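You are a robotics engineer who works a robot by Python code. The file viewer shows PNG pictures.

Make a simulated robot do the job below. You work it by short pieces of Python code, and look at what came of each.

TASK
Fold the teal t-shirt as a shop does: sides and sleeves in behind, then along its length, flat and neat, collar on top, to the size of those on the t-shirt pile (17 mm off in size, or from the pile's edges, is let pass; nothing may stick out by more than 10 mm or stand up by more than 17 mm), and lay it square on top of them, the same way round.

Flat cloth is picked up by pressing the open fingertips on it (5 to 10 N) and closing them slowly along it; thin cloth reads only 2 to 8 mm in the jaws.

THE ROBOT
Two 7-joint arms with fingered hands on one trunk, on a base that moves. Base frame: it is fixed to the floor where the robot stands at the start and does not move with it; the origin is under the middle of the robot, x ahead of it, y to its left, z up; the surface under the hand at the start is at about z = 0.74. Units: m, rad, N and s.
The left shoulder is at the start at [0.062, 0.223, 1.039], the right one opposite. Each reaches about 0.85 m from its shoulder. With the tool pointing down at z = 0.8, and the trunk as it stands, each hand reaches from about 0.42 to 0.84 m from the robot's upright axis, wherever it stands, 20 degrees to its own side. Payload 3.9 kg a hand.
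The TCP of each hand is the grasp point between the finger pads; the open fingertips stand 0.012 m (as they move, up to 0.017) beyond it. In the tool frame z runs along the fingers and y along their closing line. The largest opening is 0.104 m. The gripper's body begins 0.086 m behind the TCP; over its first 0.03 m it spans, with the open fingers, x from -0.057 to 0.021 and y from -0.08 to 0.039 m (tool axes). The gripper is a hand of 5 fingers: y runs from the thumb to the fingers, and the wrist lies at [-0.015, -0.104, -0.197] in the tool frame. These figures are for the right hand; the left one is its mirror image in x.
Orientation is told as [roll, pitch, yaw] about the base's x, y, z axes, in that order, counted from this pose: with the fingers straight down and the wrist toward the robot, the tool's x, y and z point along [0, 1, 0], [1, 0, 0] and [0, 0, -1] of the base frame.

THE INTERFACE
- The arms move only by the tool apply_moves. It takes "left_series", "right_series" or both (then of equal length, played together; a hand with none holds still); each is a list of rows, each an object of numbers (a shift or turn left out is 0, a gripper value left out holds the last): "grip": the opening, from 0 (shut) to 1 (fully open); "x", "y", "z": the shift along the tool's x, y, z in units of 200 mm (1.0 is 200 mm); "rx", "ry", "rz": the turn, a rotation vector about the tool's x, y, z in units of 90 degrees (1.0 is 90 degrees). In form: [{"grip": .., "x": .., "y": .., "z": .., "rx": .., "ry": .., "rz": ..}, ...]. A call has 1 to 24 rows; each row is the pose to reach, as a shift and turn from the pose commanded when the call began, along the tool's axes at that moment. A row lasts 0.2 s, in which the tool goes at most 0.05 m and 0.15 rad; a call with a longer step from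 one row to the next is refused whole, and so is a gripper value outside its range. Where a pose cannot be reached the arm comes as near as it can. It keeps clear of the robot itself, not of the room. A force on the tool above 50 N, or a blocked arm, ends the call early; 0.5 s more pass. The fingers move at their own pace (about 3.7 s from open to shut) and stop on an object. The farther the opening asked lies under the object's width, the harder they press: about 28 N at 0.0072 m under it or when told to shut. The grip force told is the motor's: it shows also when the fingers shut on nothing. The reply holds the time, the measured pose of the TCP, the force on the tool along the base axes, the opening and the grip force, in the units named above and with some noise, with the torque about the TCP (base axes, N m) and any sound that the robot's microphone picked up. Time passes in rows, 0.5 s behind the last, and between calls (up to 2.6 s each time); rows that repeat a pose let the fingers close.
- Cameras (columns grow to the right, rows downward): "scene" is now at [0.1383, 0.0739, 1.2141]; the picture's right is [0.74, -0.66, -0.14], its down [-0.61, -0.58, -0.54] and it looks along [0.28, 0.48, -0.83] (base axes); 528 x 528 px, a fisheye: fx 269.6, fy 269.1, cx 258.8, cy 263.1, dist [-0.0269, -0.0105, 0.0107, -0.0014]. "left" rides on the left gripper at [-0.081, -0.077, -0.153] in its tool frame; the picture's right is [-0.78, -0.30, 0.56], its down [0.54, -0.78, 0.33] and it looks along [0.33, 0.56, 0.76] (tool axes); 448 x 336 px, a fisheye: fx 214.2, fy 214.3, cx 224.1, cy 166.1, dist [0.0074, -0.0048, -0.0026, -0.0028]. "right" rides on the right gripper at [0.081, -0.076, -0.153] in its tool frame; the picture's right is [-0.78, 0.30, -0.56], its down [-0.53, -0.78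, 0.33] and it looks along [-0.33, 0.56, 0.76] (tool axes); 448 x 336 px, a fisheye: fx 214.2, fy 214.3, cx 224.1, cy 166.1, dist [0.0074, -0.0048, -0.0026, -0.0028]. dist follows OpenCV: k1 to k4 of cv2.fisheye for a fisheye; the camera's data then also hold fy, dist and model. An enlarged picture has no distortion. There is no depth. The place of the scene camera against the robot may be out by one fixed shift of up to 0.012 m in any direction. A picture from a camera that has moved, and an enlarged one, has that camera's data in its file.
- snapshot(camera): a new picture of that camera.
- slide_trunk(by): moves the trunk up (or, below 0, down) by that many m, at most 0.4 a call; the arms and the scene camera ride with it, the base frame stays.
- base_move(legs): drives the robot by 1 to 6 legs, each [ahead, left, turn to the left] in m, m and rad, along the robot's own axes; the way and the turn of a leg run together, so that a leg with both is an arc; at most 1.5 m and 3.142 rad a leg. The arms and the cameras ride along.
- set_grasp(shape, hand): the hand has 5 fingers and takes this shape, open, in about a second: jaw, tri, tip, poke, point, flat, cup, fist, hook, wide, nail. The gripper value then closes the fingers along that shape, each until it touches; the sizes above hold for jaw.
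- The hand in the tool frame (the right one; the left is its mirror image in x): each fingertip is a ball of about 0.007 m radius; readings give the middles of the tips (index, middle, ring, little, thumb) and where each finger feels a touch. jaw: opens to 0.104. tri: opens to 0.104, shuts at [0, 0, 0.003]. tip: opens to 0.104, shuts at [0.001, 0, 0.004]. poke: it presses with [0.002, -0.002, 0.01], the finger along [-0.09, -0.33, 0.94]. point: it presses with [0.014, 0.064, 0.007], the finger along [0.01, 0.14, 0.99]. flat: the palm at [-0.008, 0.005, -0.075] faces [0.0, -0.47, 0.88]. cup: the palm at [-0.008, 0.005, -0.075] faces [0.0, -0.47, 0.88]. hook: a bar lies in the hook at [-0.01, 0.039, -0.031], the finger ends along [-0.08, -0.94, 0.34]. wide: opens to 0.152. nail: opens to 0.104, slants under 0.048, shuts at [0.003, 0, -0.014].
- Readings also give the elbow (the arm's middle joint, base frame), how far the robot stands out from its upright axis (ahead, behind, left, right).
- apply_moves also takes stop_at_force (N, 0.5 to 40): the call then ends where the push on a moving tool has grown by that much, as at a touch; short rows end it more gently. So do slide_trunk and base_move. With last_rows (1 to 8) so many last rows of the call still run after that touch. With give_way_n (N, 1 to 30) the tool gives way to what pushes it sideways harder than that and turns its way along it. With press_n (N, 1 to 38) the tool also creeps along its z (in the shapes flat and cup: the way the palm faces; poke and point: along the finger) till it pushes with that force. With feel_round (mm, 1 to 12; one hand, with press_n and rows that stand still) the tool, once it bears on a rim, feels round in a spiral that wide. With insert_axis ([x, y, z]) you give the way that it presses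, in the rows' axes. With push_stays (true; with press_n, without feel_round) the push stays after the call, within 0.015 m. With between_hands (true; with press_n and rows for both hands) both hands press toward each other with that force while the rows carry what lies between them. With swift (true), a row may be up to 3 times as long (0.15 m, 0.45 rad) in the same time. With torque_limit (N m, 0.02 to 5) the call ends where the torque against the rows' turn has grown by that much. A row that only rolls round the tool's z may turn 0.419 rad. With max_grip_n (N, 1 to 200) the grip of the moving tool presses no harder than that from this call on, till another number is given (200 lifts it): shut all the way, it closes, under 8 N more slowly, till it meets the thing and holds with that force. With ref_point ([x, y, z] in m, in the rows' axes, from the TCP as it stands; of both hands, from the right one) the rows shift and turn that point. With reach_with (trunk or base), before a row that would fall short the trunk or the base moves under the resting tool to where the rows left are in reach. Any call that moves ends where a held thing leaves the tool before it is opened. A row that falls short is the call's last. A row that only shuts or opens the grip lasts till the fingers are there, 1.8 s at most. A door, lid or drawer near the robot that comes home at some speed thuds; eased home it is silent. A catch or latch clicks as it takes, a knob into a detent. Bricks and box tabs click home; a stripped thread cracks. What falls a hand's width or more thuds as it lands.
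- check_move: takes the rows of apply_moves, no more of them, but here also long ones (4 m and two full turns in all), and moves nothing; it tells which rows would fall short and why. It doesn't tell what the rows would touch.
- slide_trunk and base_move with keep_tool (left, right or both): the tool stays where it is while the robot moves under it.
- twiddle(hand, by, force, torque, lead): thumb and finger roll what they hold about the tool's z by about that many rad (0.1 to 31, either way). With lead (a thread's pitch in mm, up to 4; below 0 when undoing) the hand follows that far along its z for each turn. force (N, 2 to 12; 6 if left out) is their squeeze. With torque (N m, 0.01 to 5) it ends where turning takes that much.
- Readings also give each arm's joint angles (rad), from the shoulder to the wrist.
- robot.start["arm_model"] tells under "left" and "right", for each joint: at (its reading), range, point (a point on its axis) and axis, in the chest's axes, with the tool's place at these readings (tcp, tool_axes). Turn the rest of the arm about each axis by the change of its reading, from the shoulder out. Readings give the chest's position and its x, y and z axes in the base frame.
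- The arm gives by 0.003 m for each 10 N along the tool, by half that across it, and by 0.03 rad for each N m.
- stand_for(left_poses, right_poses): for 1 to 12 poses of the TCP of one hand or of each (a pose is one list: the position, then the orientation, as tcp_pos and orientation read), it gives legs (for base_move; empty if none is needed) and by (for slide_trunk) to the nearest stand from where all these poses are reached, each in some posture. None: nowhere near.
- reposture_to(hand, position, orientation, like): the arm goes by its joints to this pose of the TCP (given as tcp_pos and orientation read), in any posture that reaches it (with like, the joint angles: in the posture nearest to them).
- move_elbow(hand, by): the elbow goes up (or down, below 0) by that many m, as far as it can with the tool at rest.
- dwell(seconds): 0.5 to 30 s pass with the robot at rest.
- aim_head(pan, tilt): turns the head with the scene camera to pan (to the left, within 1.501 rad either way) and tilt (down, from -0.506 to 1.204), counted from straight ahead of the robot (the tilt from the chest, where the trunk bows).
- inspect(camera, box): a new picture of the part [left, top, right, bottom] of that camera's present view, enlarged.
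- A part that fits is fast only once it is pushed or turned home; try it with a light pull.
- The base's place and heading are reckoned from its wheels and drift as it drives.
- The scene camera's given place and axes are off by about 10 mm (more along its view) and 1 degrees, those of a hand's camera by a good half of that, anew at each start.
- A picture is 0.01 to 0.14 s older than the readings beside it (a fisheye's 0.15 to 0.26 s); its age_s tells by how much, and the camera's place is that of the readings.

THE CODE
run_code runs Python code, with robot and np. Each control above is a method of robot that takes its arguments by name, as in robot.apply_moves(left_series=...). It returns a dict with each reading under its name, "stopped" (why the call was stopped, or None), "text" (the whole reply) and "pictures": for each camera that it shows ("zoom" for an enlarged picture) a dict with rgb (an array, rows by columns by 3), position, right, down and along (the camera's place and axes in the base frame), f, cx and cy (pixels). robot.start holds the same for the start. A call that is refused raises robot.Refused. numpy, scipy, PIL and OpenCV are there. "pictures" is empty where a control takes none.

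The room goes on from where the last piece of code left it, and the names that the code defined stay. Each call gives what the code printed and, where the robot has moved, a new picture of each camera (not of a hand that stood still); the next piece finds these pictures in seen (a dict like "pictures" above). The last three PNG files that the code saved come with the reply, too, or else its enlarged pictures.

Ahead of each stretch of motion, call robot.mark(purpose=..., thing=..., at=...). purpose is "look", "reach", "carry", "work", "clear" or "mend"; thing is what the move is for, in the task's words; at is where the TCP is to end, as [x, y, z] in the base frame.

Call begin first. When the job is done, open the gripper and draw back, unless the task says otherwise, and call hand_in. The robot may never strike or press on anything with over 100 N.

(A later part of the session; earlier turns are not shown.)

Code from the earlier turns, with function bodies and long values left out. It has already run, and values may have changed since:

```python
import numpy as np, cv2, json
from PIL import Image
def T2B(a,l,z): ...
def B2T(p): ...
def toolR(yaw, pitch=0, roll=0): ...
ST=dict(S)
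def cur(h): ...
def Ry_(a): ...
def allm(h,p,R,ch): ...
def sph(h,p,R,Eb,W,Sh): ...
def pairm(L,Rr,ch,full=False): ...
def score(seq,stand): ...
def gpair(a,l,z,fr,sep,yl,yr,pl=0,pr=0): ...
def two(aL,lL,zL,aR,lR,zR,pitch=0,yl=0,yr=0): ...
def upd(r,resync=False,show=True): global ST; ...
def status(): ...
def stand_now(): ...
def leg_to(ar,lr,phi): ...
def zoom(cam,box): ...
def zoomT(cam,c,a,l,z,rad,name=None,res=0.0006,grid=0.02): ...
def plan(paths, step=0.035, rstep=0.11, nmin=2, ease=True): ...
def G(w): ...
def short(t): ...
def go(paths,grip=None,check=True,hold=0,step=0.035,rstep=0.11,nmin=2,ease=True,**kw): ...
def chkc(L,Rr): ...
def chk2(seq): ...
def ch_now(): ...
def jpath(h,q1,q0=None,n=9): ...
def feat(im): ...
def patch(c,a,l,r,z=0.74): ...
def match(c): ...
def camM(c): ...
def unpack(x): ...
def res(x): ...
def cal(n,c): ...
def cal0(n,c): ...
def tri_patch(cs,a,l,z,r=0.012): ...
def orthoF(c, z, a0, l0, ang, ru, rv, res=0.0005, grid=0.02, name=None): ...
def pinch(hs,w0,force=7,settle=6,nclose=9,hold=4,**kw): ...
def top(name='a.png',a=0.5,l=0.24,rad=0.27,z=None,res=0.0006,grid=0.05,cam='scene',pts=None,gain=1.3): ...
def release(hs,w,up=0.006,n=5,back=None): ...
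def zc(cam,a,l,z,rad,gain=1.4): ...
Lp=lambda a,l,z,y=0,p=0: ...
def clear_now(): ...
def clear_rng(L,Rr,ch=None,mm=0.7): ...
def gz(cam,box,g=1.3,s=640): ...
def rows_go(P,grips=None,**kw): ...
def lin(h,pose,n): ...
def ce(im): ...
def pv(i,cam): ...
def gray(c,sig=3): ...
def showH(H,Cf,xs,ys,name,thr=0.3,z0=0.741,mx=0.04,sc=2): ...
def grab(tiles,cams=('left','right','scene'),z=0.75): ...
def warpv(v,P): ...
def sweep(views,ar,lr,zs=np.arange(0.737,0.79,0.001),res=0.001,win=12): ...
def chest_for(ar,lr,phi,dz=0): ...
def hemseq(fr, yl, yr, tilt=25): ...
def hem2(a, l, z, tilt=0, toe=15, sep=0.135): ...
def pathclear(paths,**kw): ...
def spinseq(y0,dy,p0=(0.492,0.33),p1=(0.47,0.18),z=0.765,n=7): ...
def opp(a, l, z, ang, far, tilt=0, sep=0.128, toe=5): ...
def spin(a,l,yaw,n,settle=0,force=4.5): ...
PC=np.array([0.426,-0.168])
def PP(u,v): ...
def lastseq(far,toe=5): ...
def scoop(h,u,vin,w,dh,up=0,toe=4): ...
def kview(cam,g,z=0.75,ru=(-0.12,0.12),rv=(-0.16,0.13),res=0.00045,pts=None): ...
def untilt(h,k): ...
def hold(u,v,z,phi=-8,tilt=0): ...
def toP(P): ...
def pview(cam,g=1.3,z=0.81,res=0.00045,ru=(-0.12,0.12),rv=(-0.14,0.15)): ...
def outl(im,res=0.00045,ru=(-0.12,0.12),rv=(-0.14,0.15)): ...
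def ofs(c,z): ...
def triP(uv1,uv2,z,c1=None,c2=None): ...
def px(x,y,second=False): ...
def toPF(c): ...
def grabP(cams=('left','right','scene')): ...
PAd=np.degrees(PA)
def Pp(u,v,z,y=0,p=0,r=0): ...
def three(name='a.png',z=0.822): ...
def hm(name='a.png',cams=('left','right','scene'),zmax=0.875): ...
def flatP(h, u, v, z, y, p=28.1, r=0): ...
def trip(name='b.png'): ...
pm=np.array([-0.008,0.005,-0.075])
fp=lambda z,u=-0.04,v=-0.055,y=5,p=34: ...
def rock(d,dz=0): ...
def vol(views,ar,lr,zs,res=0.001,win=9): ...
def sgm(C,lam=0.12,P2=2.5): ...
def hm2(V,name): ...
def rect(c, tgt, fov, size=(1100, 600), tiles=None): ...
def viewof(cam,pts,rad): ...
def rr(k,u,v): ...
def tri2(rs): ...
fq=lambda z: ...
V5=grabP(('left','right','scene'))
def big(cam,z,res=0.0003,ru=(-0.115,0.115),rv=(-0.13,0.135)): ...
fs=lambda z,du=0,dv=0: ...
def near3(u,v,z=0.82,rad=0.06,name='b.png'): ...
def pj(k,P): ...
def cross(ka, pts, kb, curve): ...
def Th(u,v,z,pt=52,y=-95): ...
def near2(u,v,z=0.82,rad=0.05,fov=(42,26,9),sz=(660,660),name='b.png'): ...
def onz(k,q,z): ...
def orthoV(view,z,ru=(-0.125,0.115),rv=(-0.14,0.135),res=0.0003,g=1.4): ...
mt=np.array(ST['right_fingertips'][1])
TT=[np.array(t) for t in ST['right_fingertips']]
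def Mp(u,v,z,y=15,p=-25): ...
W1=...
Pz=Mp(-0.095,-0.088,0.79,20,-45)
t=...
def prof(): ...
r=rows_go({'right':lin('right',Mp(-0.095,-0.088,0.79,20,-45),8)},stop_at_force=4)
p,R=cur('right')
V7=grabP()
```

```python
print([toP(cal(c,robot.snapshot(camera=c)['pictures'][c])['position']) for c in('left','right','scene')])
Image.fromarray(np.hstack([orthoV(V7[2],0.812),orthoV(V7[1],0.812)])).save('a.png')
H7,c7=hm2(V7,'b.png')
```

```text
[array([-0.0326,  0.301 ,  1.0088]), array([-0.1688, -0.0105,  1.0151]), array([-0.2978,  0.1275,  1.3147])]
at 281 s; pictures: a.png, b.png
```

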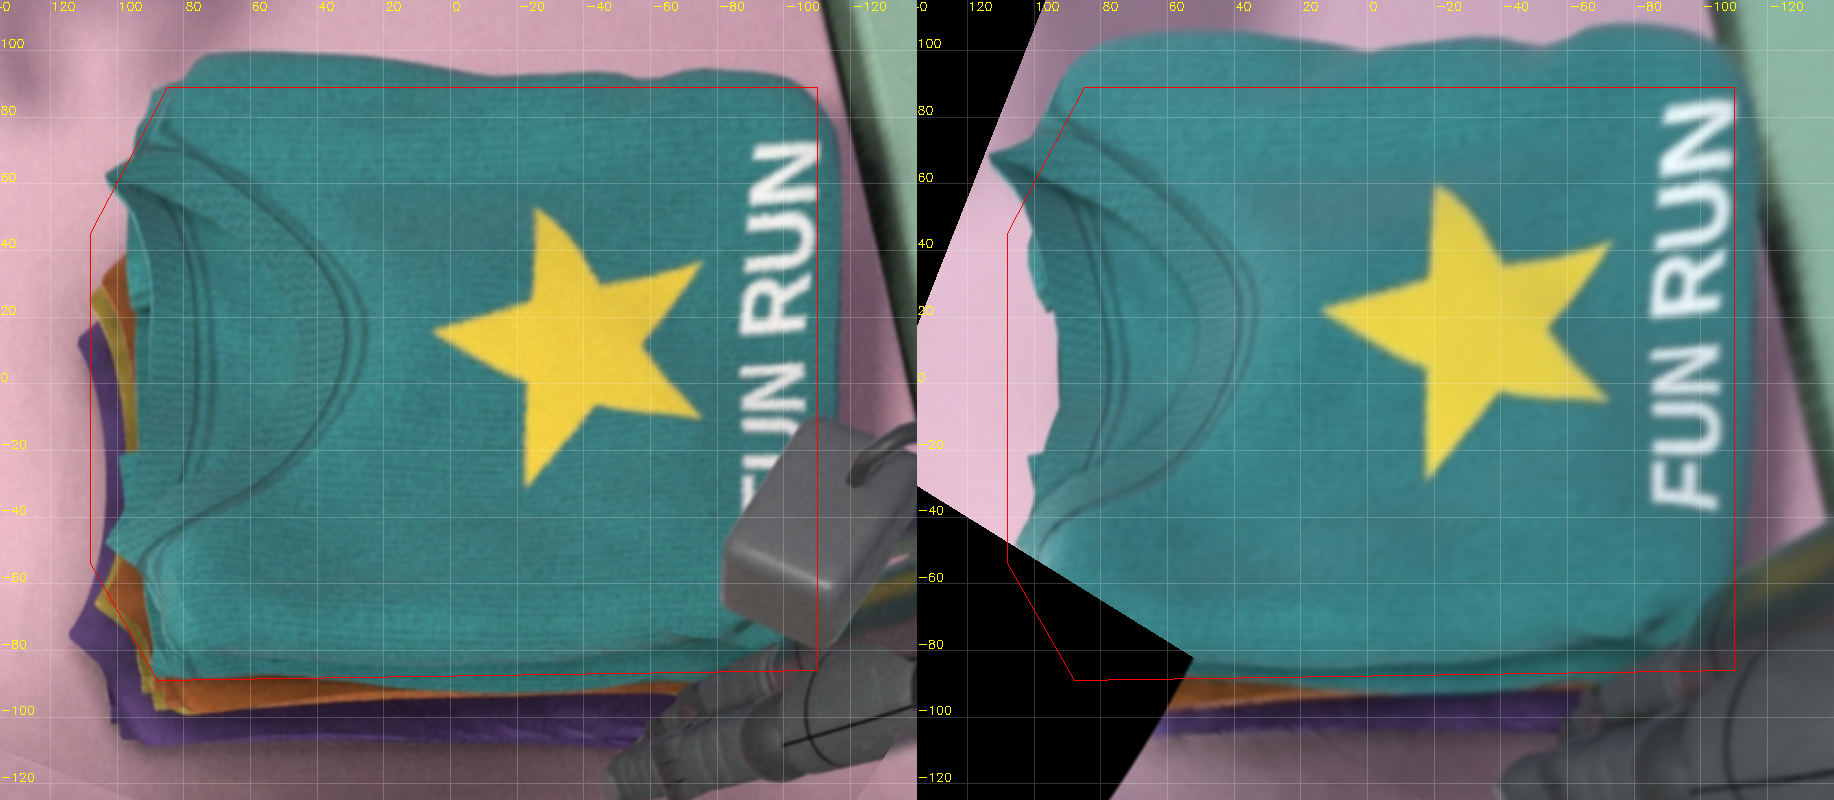

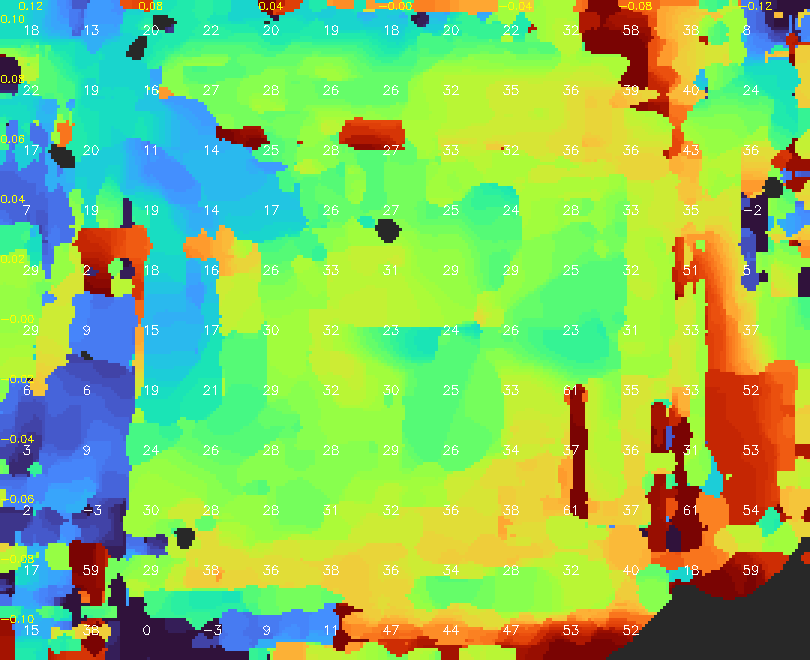

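```python
fp=lambda z,u=-0.045,v=-0.062,y=5,p=26:flatP('right',u,v,z,y,p,1.5)
W2=[Mp(-0.112,-0.088,0.795,20,-45),Mp(-0.118,-0.088,0.83,20,-42),Mp(-0.10,-0.085,0.87,17,-25),Mp(-0.01,-0.068,0.885,9,4),fp(0.872),fp(0.852)]
robot.mark(purpose='reach',thing='teal t-shirt, pat the fold flat',at=fp(0.852)[0].tolist())
r=go({'right':W2},step=0.03,rstep=0.11)
if r is not None and not r['stopped']:
    robot.mark(purpose='work',thing='teal t-shirt, pat the fold flat',at=fp(0.82)[0].tolist())
    r=rows_go({'right':lin('right',fp(0.818),7)},stop_at_force=11)
    p2,R2=cur('right'); print(toP(p2+R2@pm),[toP(p2+R2@np.array(t)) for t in ST['right_fingertips']])
    c,t=viewof('right',[(-0.06,0.0,0.81),(-0.06,0.07,0.81)],0.05); imB,kB=rect(c,T2B(*PP(-0.06,0.02),0.81),100,(1400,700),t); Image.fromarray(imB).save('b.png'); print(toP(c['position']))
    c,t=viewof('left',[(0.0,0.0,0.81)],0.13); imA,kA=rect(c,T2B(*PP(0.0,0.03),0.81),56,(1000,760),t); Image.fromarray(imA).save('a.png')
```

```text
rows 16
t 284.2 stopped None
  left [ 0.5139 -0.002   0.8852] [ 1.000e-01 -1.830e+01 -1.023e+02] F [0.8, -0.1, -0.9] w 0.018 g 0.1 q [ 1.17  1.02 -1.23  1.85  1.94 -0.77 -0.8 ] el [0.45 0.44 1.05]
  right [ 0.3983 -0.2112  0.7823] [  1.3 -25.8  -7.4] F [-1.7, 0.0, -0.3] w 0.0 g 0.0 q [ 0.66  0.87 -1.22  2.15 -0.16 -0.89  1.23] el [-0.02 -0.39  0.94]
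t 286.2 stopped None
  left [ 0.5134 -0.0015  0.8853] [ 1.000e-01 -1.830e+01 -1.023e+02] F [0.7, -0.1, -0.9] w 0.018 g 0.0 q [ 1.17  1.02 -1.24  1.85  1.94 -0.77 -0.8 ] el [0.45 0.44 1.05]
  right [ 0.3988 -0.2113  0.7533] [  1.5 -26.5  -7.4] F [-1.0, 0.4, 8.0] w 0.096 g 0.0 q [ 0.58  0.84 -1.21  2.07 -0.26 -0.82  1.28] el [-0.03 -0.38  0.93]
[-0.0452 -0.0605  0.8225] [array([ 0.0574, -0.0312,  0.8188]), array([ 0.0704, -0.0509,  0.8185]), array([ 0.0613, -0.0752,  0.8178]), array([ 0.0388, -0.0997,  0.8189]), array([ 0.0077, -0.0061,  0.8231])]
[-0.167   0.022   0.8527]
at 287 s; pictures: scene, right, b.png, a.png
```

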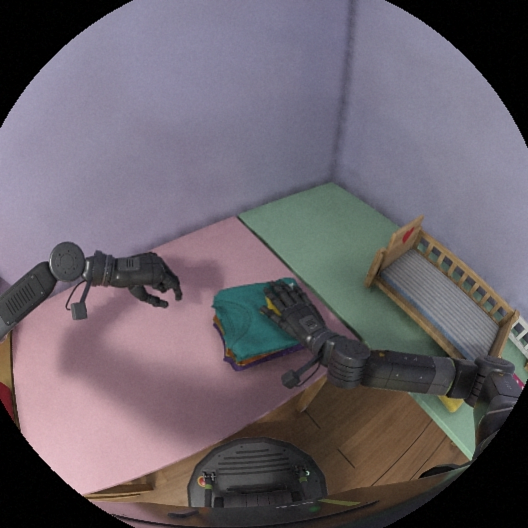

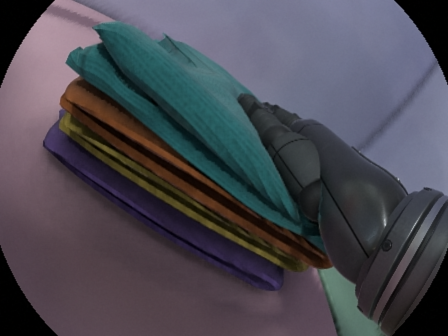

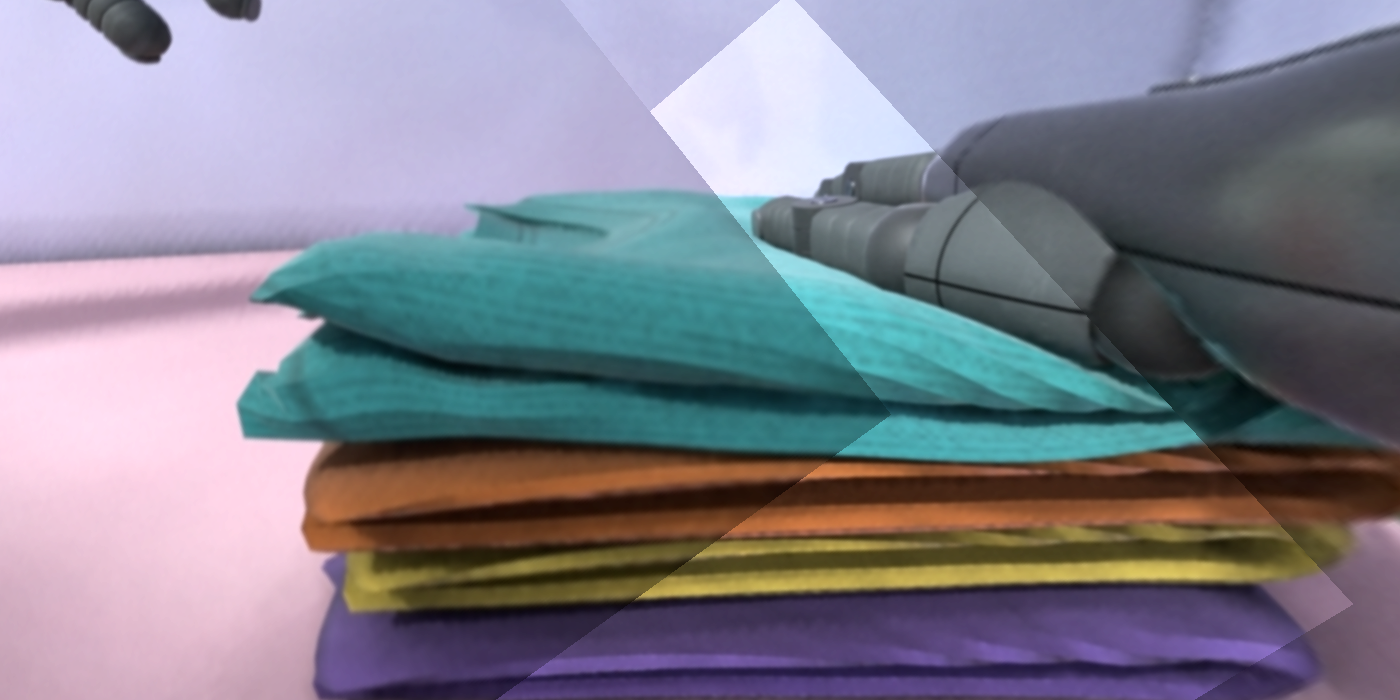

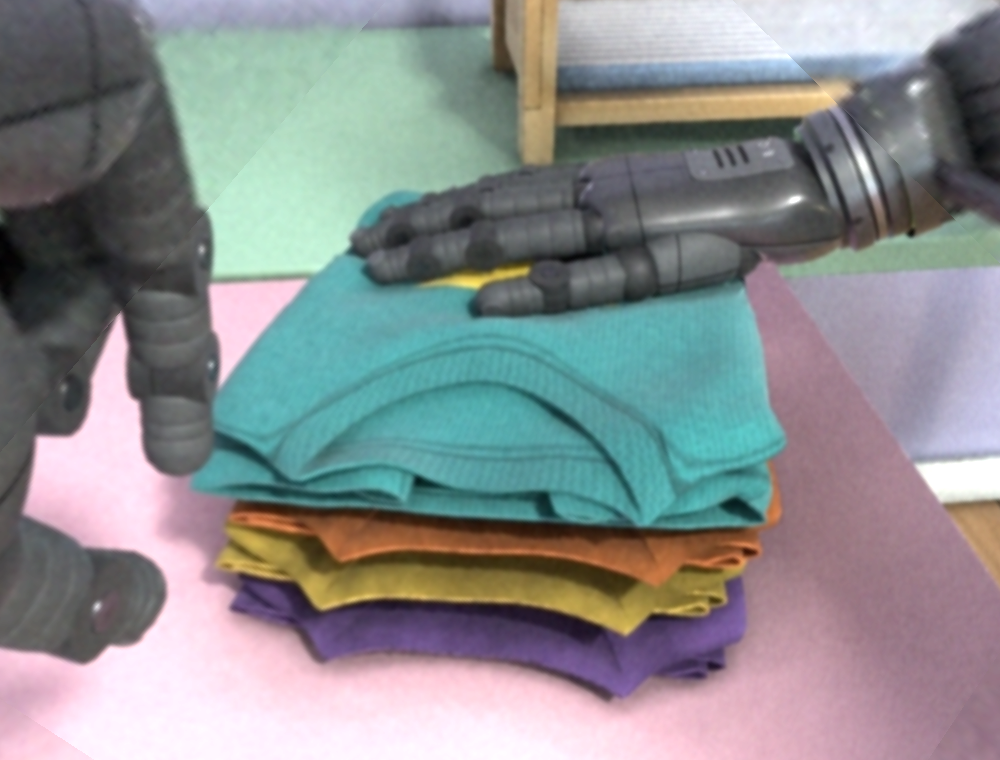

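```python
fl=lambda z,u=-0.036,v=0.02:flatP('left',u,v,z,-90,25.3,0)
TL=[t*np.array([-1,1,1]) for t in TT]; pml=pm*np.array([-1,1,1]); P_=fl(0.824)
print(np.round([toP(P_[0]+P_[1]@t) for t in TL+[pml]],3))
Re=Lp(0.27,-0.31,0.94,38,0)
paths={'right':[fp(0.865),flatP('right',-0.10,-0.10,0.915,15,21,1),Re],'left':[flatP('left',0.0,0.14,0.915,-90,22),flatP('left',-0.03,0.06,0.885,-90,25),fl(0.865),fl(0.85)]}
print(pathclear(paths,step=0.03,rstep=0.11,nmin=2,ease=True))
print(chkc([fl(0.87),fl(0.82)],[fp(0.87),Re]))
```

```text
[[-0.055 -0.084  0.818]
 [-0.033 -0.094  0.818]
 [-0.011 -0.086  0.817]
 [ 0.011 -0.059  0.819]
 [-0.084 -0.039  0.822]
 [-0.036  0.02   0.824]]
Traceback (most recent call last):
  File "code141", line 6, in <module>
    print(pathclear(paths,step=0.03,rstep=0.11,nmin=2,ease=True))
          ~~~~~~~~~^^^^^^^^^^^^^^^^^^^^^^^^^^^^^^^^^^^^^^^^^^^^^
  File "code58", line 2, in pathclear
    out=plan(paths,**kw); n=len(out['left'])
  File "code17", line 9, in plan
    fp={h:PchipInterpolator(s,np.array([B2T(p) for p,_ in P[h]])) for h in hs}
          ~~~~~~~~~~~~~~~~~^^^^^^^^^^^^^^^^^^^^^^^^^^^^^^^^^^^^^^
ValueError: The length of `y` along `axis`=0 doesn't match the length of `x`
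at 287 s; pictures: none, as the robot has not moved
```

```python
fl=lambda z,u=-0.034,v=0.02:flatP('left',u,v,z,-90,25.3,0)
paths={'right':[fp(0.86),flatP('right',-0.09,-0.10,0.905,14,22,1),flatP('right',-0.15,-0.16,0.97,35,9,0),Re],
       'left':[flatP('left',0.035,0.205,0.94,-90,20),flatP('left',0.0,0.14,0.91,-90,23),flatP('left',-0.03,0.04,0.878,-90,25),fl(0.85)]}
print(toP(cur('left')[0]+cur('left')[1]@pml),toP(Re[0]+Re[1]@pm))
pc=pathclear(paths,step=0.03,rstep=0.11,nmin=2,ease=True); print(pc)
t=chkc(paths['left']+[fl(0.82)],paths['right']+[Re]); print(t)
ok=all(x is not None and float(x.split('clear ')[1].split('..')[0])>0.03 for x in pc) and 'every row' in t
if ok:
    robot.mark(purpose='reach',thing='teal t-shirt, pat the near side flat',at=fl(0.85)[0].tolist())
    r=robot.set_grasp(shape='flat',hand='left'); upd(r,show=False)
    r=go(paths,step=0.03,rstep=0.11)
    if r is not None and not r['stopped']:
        robot.mark(purpose='work',thing='teal t-shirt, pat the near side flat',at=fl(0.822)[0].tolist())
        r=rows_go({'left':lin('left',fl(0.819),7)},stop_at_force=11)
        p2,R2=cur('left'); print(toP(p2+R2@pml),[toP(p2+R2@np.array(t)) for t in ST['left_fingertips']])
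        b=zc('scene',*PC,0.82,0.17,1.3)['rgb']; c=zc('right',*PC,0.82,0.14,1.3)['rgb']
        Image.fromarray(np.hstack([cv2.resize(x,(800,800),interpolation=cv2.INTER_CUBIC) for x in (b,c)])).save('b.png')
```

```text
[0.0578 0.2001 0.9581] [-0.1128 -0.1732  1.015 ]
['m 0.65 0.41 clear 0.181..0.181', 'm 0.56 0.24 clear 0.147..0.147', 'm 0.59 0.11 clear 0.119..0.119', 'm 0.68 0.22 clear 0.121..0.121', 'm 0.74 0.41 clear 0.131..0.131', 'm 0.74 0.41 clear 0.131..0.131']
every row is in reach
rows 13
t 292.2 stopped None
  left [ 0.3839 -0.1669  0.7806] [  -0.2  -25.3 -102.2] F [1.1, -0.3, -1.0] w 0.0 g 0.0 q [ 1.02  0.56 -1.46  1.78  1.22 -0.38 -0.23] el [0.46 0.3  0.96]
  right [ 0.2694 -0.3105  0.9354] [ 0.1 -0.3 38. ] F [-0.9, 0.0, -0.4] w 0.096 g 0.2 q [ 1.31  1.37 -1.17  2.11  1.83 -1.07 -0.47] el [-0.1  -0.44  1.11]
t 294.2 stopped None
  left [ 0.3843 -0.167   0.7525] [  -0.2  -25.9 -102.1] F [0.6, 0.5, 4.5] w 0.0 g 0.0 q [ 1.    0.54 -1.5   1.71  1.29 -0.3  -0.35] el [0.45 0.3  0.95]
  right [ 0.269  -0.3103  0.9355] [ 0.1 -0.3 38. ] F [-0.7, 0.1, -0.5] w 0.096 g 0.1 q [ 1.31  1.37 -1.17  2.11  1.83 -1.07 -0.47] el [-0.1  -0.44  1.11]
[-0.0328  0.0203  0.8221] [array([-0.0533, -0.0838,  0.8238]), array([-0.0288, -0.0945,  0.8181]), array([-0.008 , -0.0863,  0.8165]), array([ 0.014 , -0.0599,  0.8185]), array([-0.0818, -0.0381,  0.8204])]
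at 295 s; pictures: scene, right, left, b.png
```

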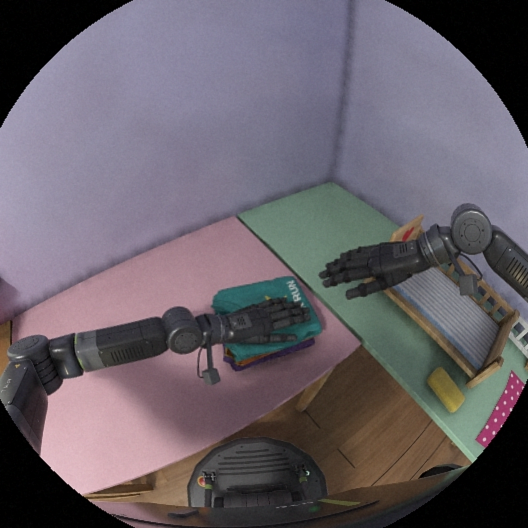

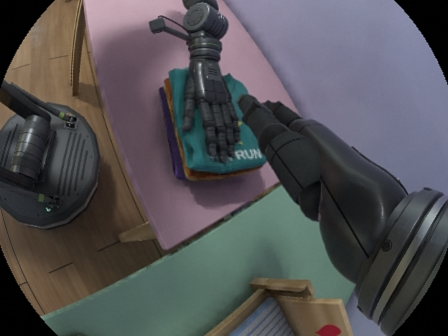

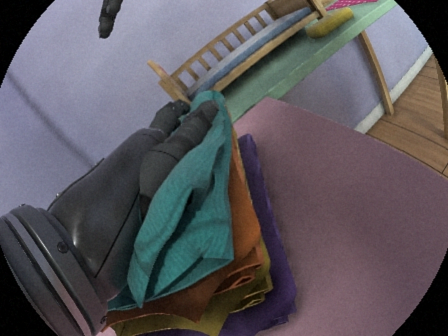

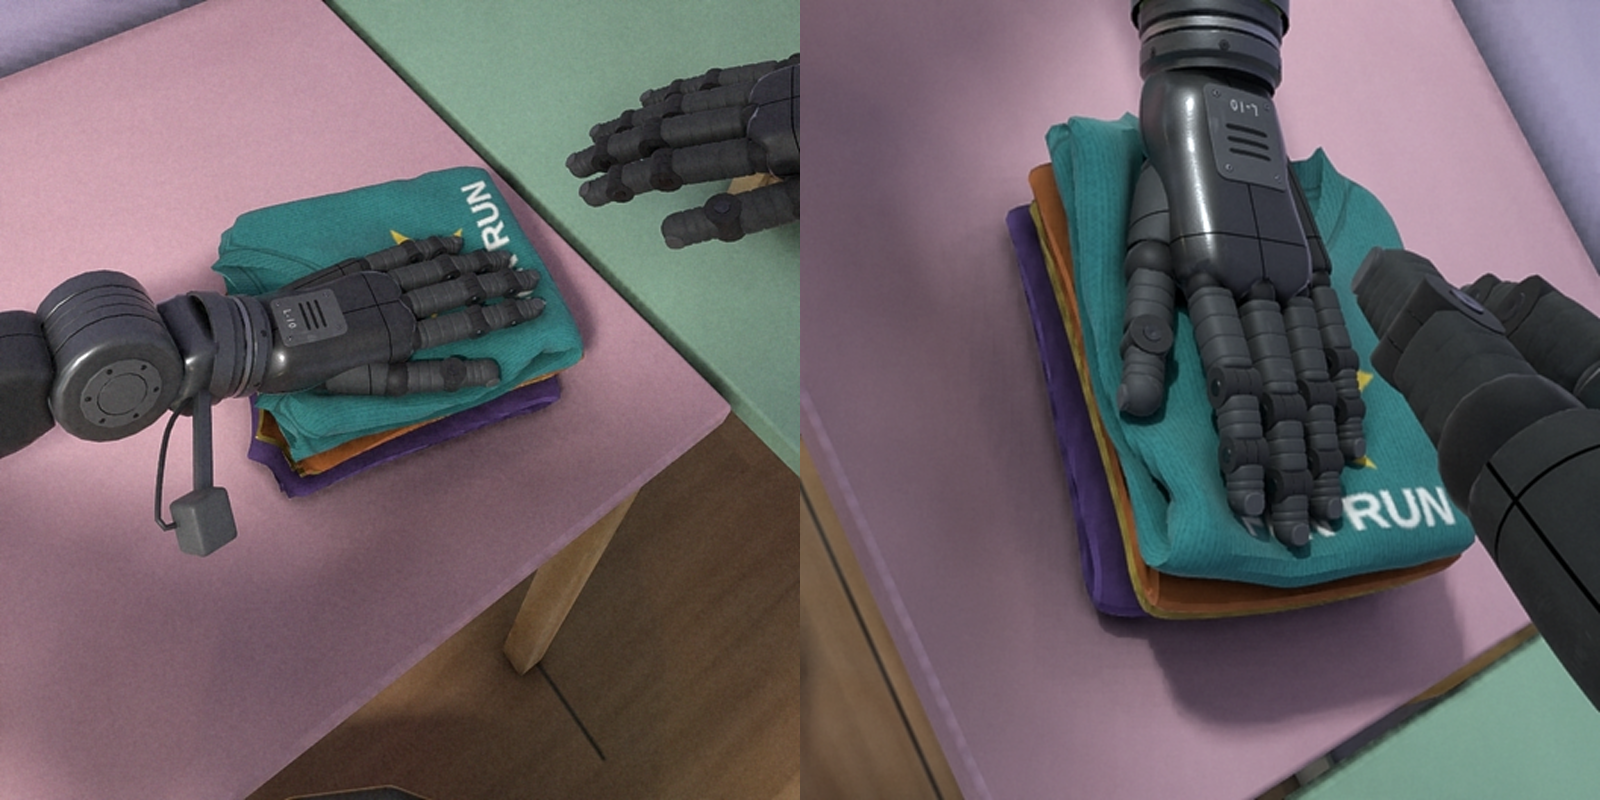

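```python
Lh=flatP('left',-0.045,0.17,0.91,-90,18)
robot.mark(purpose='clear',thing='teal t-shirt',at=Lh[0].tolist())
r=go({'left':[fl(0.86),flatP('left',-0.038,0.07,0.895,-90,23),Lh]},step=0.03)
V8=grabP(); H8,c8=hm2(V8,'b.png')
Image.fromarray(np.hstack([orthoV(V8[2],0.812),orthoV(V8[1],0.812)])).save('a.png')
c,t=viewof('left',[(0.06,0.08,0.81),(-0.06,0.08,0.81),(-0.06,-0.05,0.81)],0.06); imA,kA=rect(c,T2B(*PP(-0.01,0.04),0.81),62,(1400,900),t); Image.fromarray(imA).save('c.png'); print(toP(c['position']))
```

```text
rows 10
t 297.7 stopped None
  left [ 0.4073 -0.0088  0.8374] [   0.   -18.1 -102. ] F [0.7, -0.2, -0.9] w 0.096 g 0.1 q [ 1.11  1.05 -1.42  2.15  1.49 -0.52 -0.39] el [0.44 0.45 1.04]
  right [ 0.2692 -0.3099  0.9357] [ 0.1 -0.3 38. ] F [-1.0, 0.4, -0.6] w 0.096 g 0.1 q [ 1.3   1.37 -1.17  2.11  1.83 -1.07 -0.48] el [-0.1  -0.44  1.11]
[-0.1359  0.2708  0.9618]
at 298 s; pictures: scene, left, b.png, a.png, c.png
```

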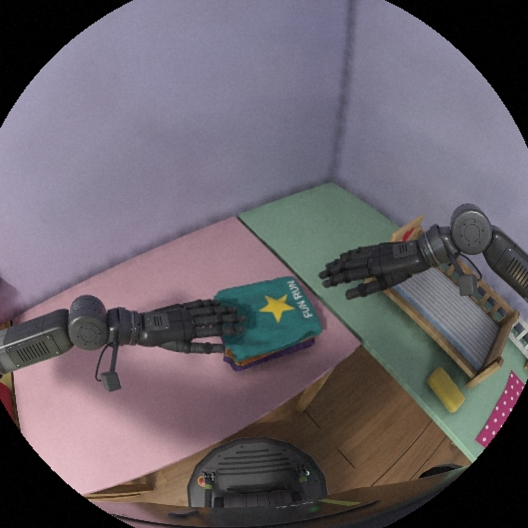

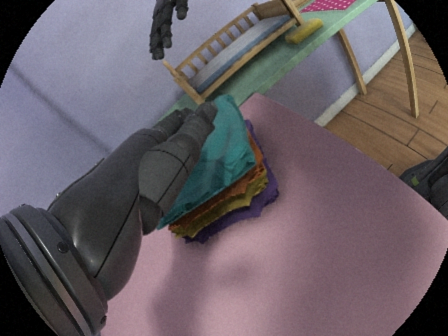

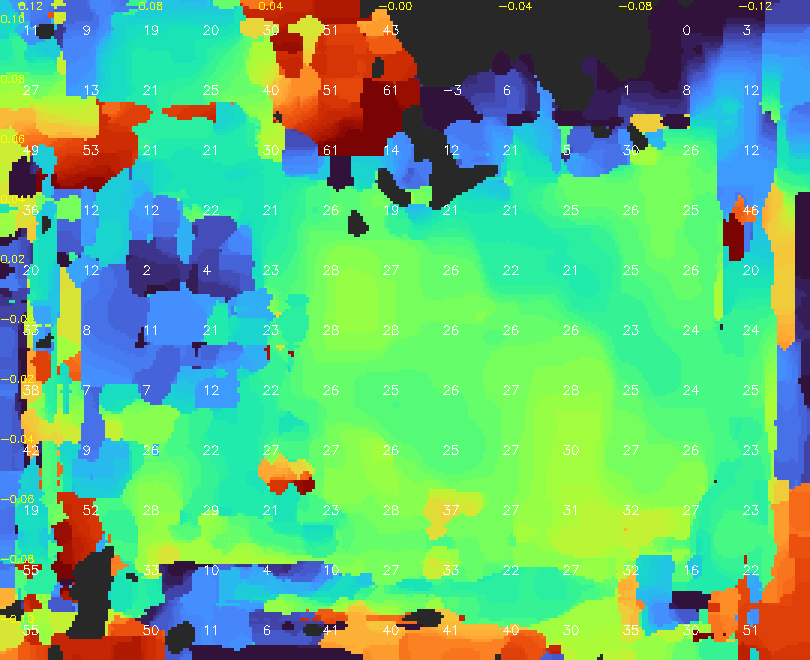

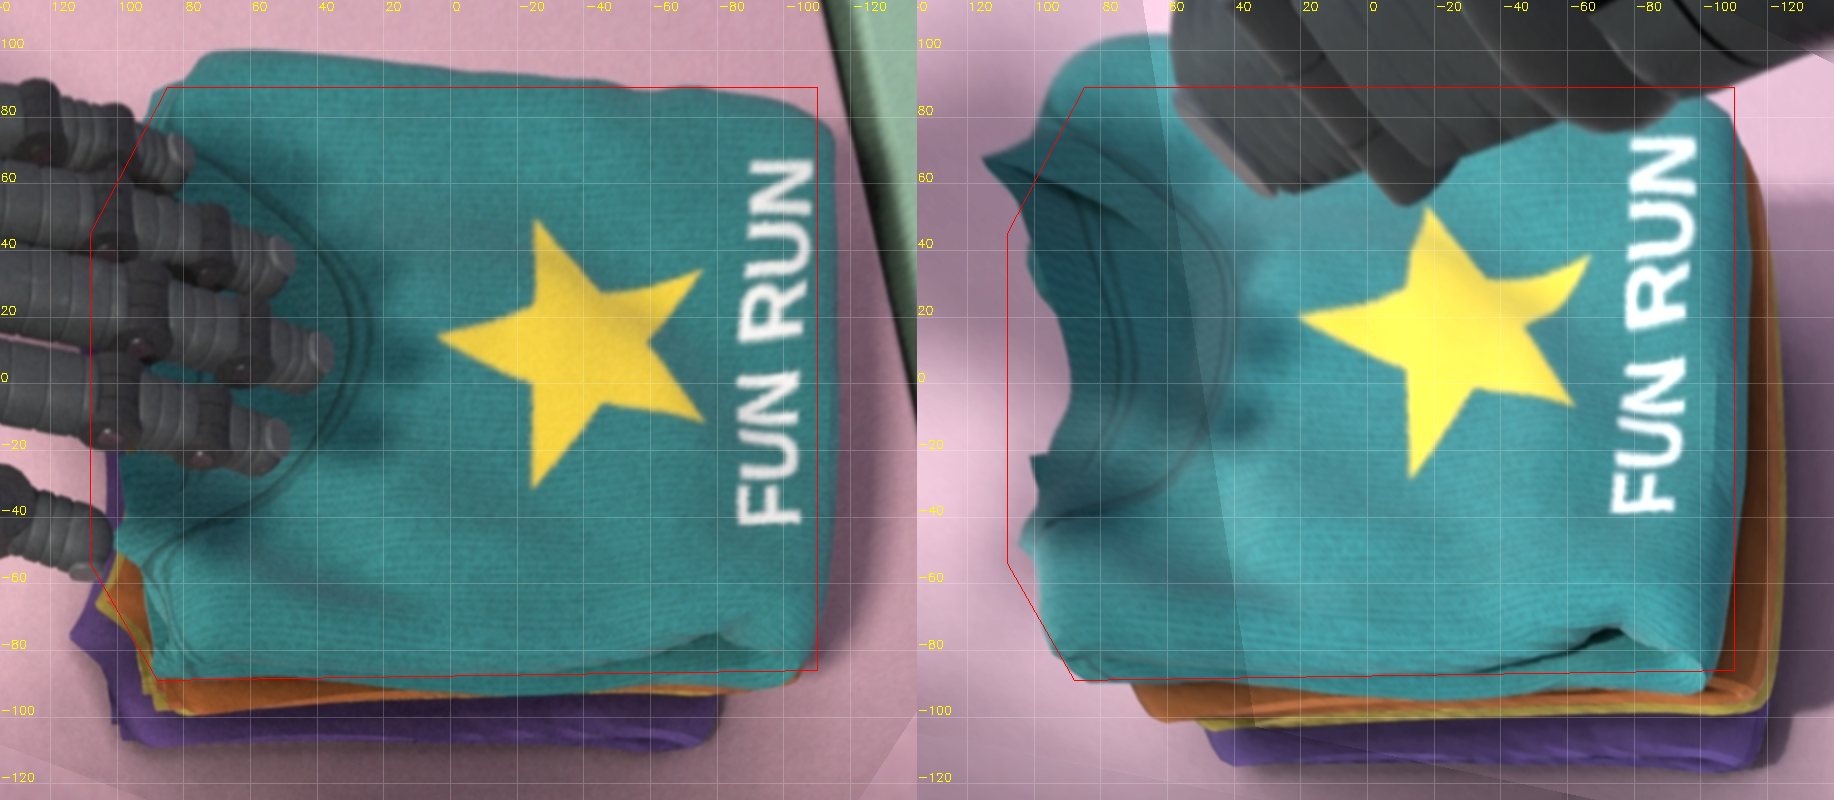

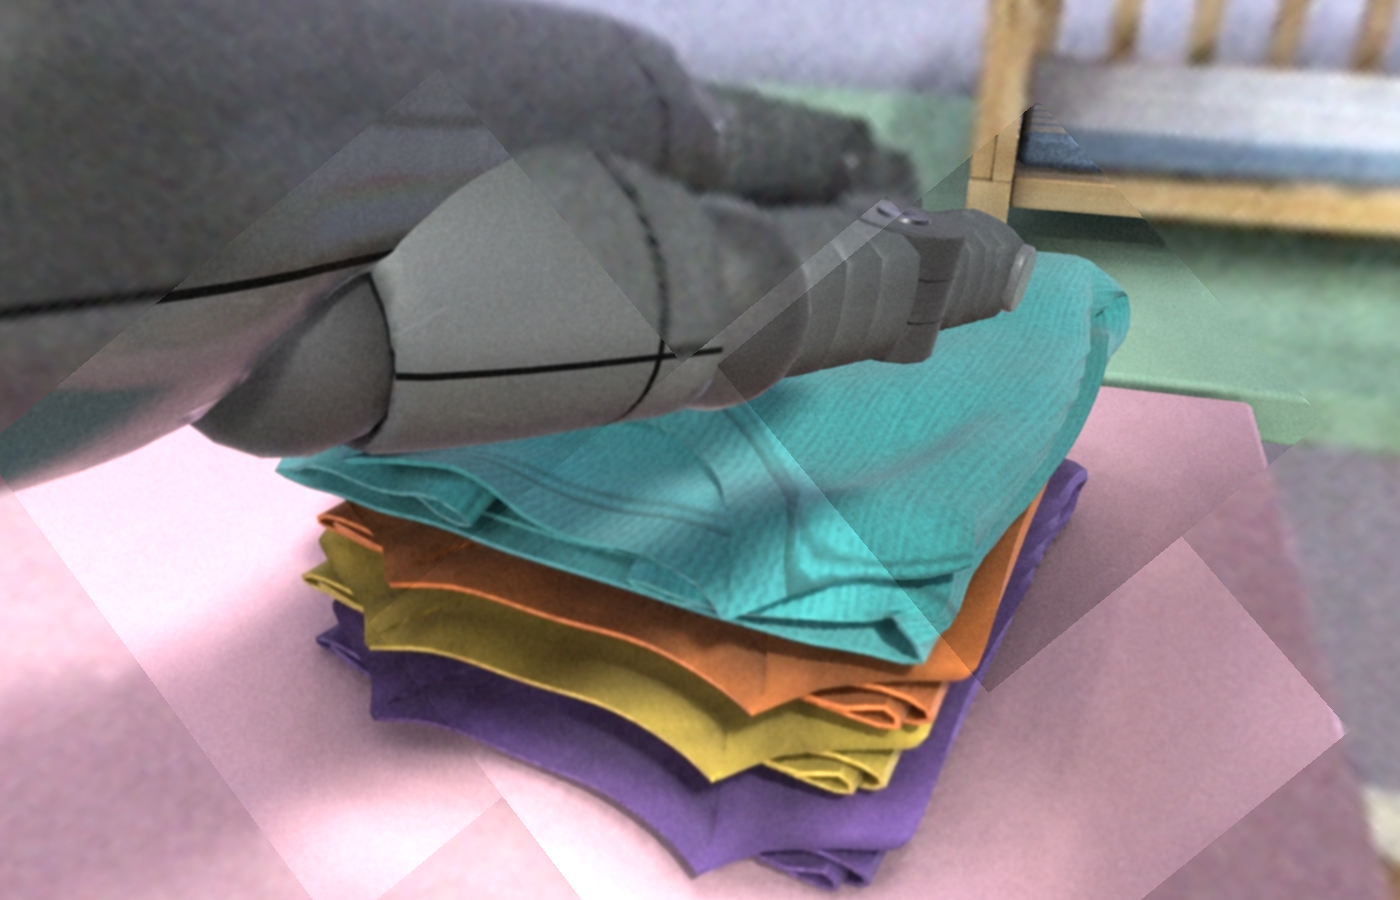

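```python
Lf=Pp(0.03,0.25,0.91,-88,6)
robot.mark(purpose='clear',thing='teal t-shirt',at=Lf[0].tolist())
r=go({'left':[Lf]},step=0.03,grip=1.0)
V9=grabP(); H9,c9=hm2(V9,'b.png')
Image.fromarray(np.hstack([orthoV(V9[2],0.815),orthoV(V9[0],0.815)])).save('a.png')
c,t=viewof('left',[(0.06,0.08,0.81),(-0.06,0.08,0.81),(-0.06,-0.05,0.81),(0.06,-0.05,0.81)],0.06); imA,kA=rect(c,T2B(*PP(0.0,0.03),0.81),42,(950,850),t); print(toP(c['position']))
c,t=viewof('scene',[(0.05,0.06,0.81),(-0.05,0.06,0.80),(-0.05,-0.06,0.80),(0.05,-0.06,0.81)],0.08); imC,kC=rect(c,T2B(*PP(0.0,0.0),0.805),30,(950,850),t)
Image.fromarray(np.hstack([imA,imC])).save('c.png')
```

```text
rows 7
t 299.6 stopped None
  left [0.5095 0.0708 0.9099] [-1.000e-01 -6.100e+00 -1.002e+02] F [0.4, 0.2, -0.7] w 0.096 g 0.1 q [ 1.31  1.18 -1.27  1.98  1.85 -0.96 -0.61] el [0.44 0.47 1.09]
  right [ 0.2694 -0.3097  0.9357] [ 0.1 -0.3 38. ] F [-1.1, 0.4, -0.6] w 0.096 g 0.1 q [ 1.3   1.37 -1.17  2.11  1.83 -1.07 -0.48] el [-0.1  -0.44  1.11]
[-0.0556  0.3393  1.0563]
at 300 s; pictures: scene, left, b.png, a.png, c.png
```

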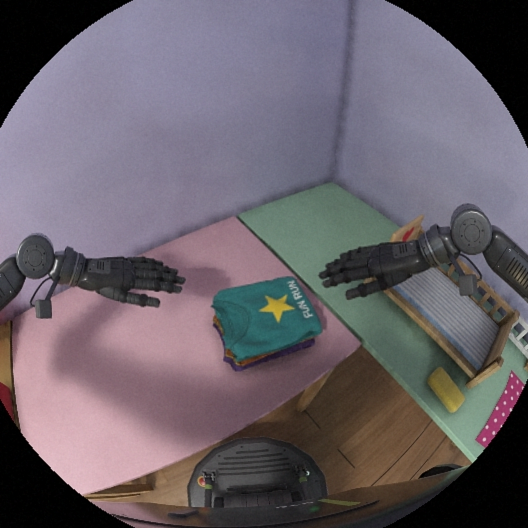

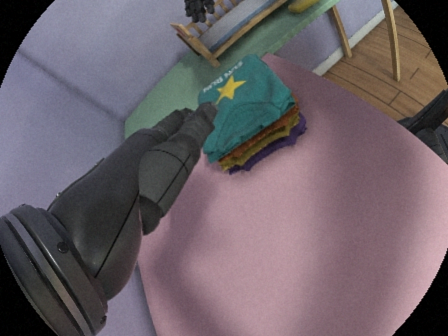

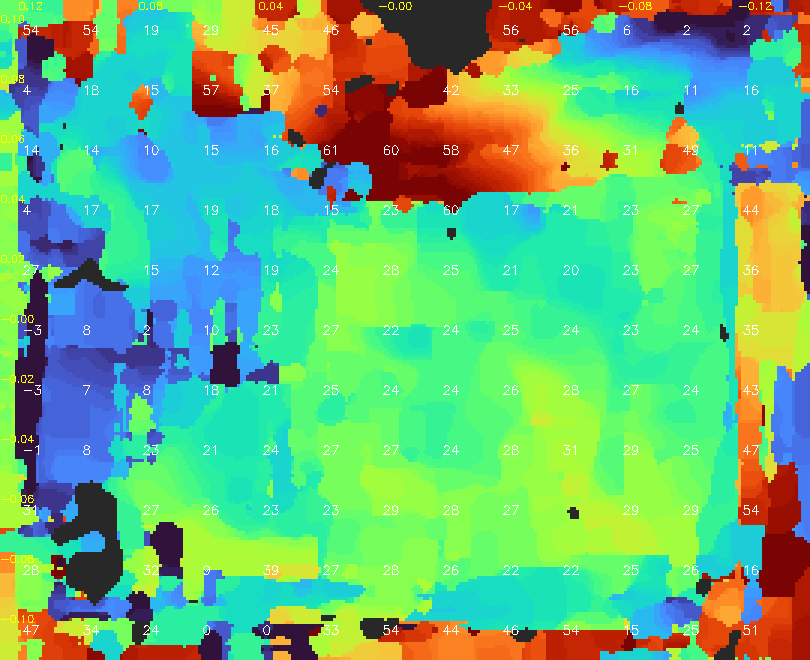

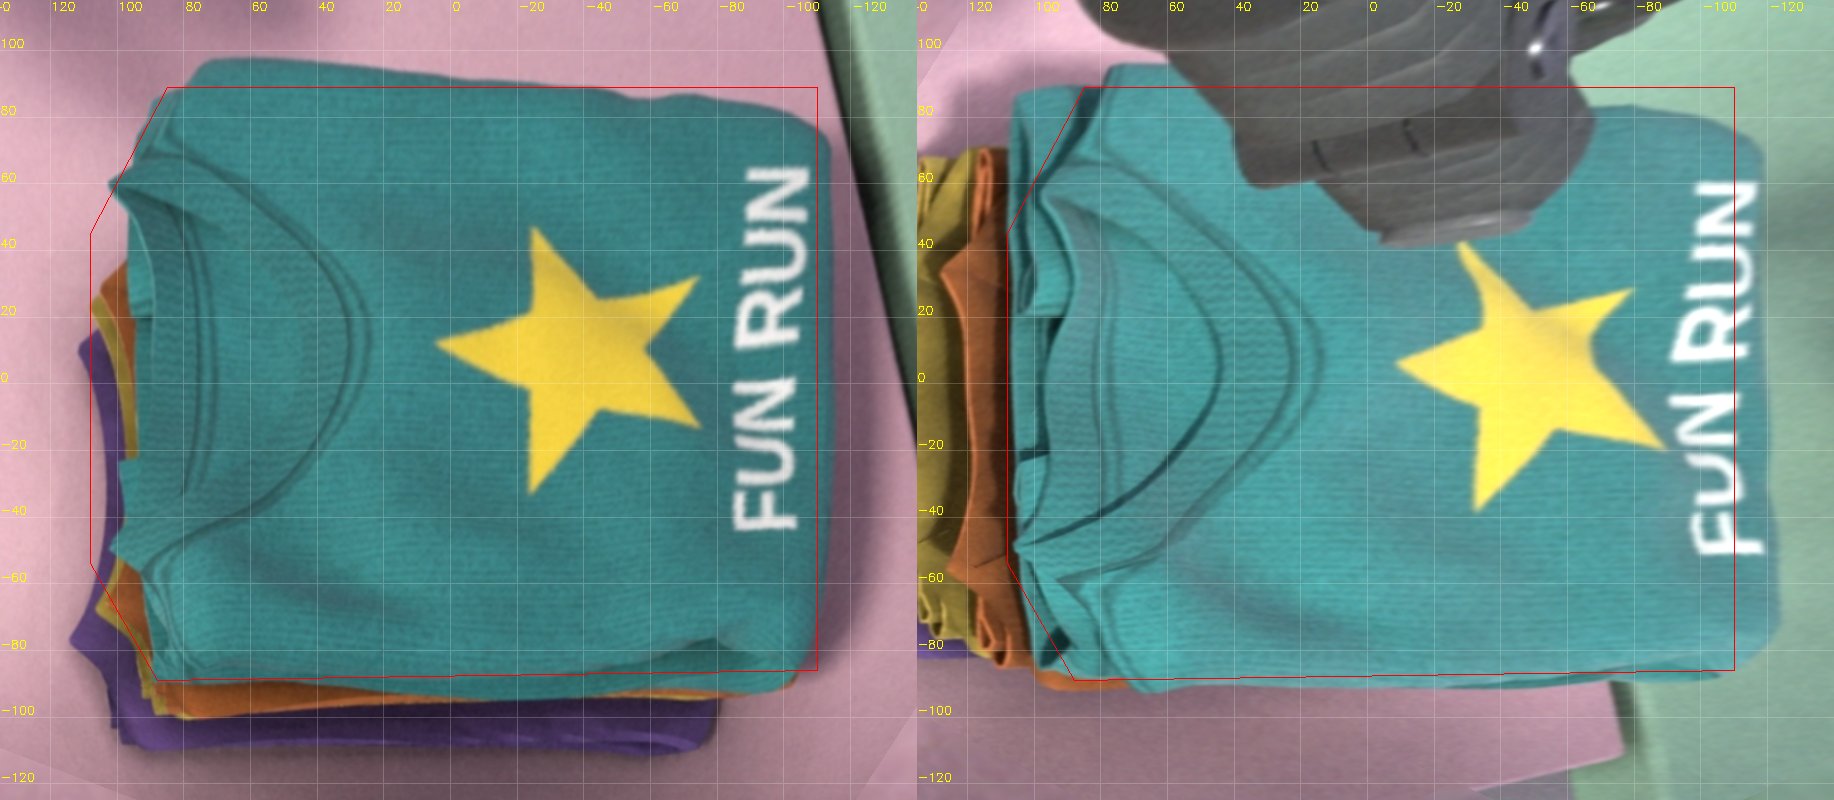

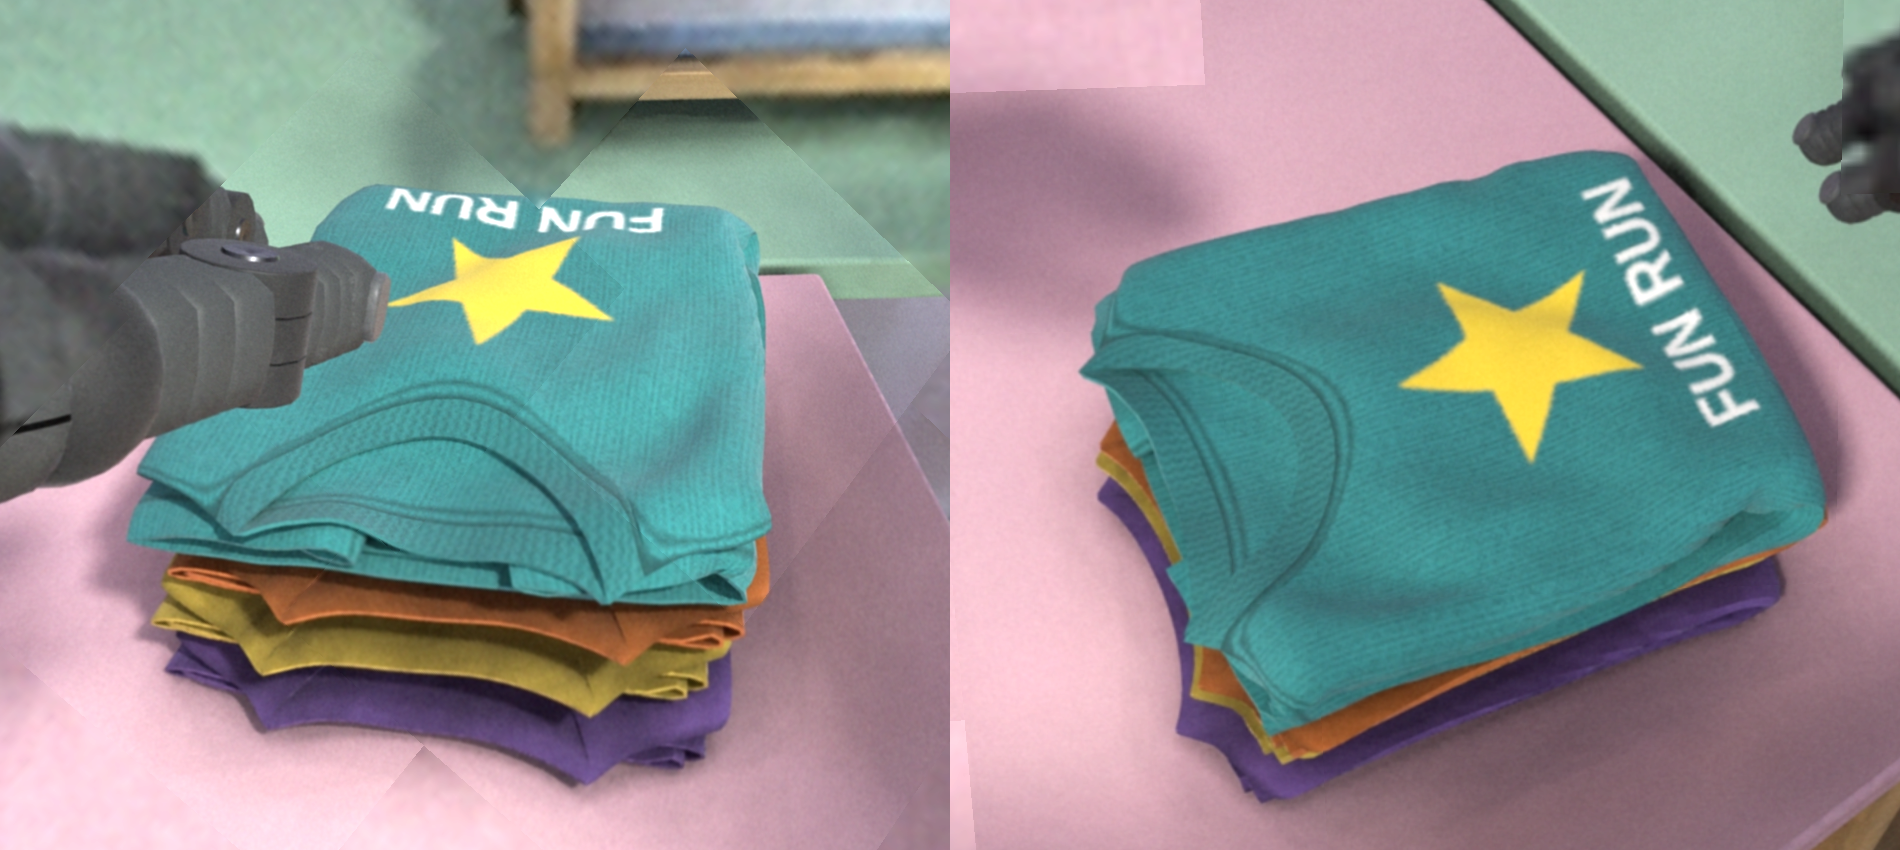

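```python
Image.fromarray(np.hstack([orthoV(V5[1],0.79),orthoV(V9[1],0.79)])).save('a.png')
Image.fromarray(np.hstack([orthoV(V5[2],0.79),orthoV(V9[2],0.79)])).save('b.png')
Image.fromarray(np.hstack([orthoV(V5[0],0.79),orthoV(V9[0],0.79)])).save('c.png')
def pf(c): t=B2T(c['position']); return t.round(3)
print([pf(v[0]) for v in V5],[pf(v[0]) for v in V9])
```

```text
[array([-0.069,  0.256,  1.03 ]), array([-0.239, -0.153,  1.073]), array([-0.298,  0.127,  1.314])] [array([-0.056,  0.339,  1.056]), array([-0.243, -0.181,  1.086]), array([-0.299,  0.127,  1.315])]
at 300 s; pictures: a.png, b.png, c.png
```

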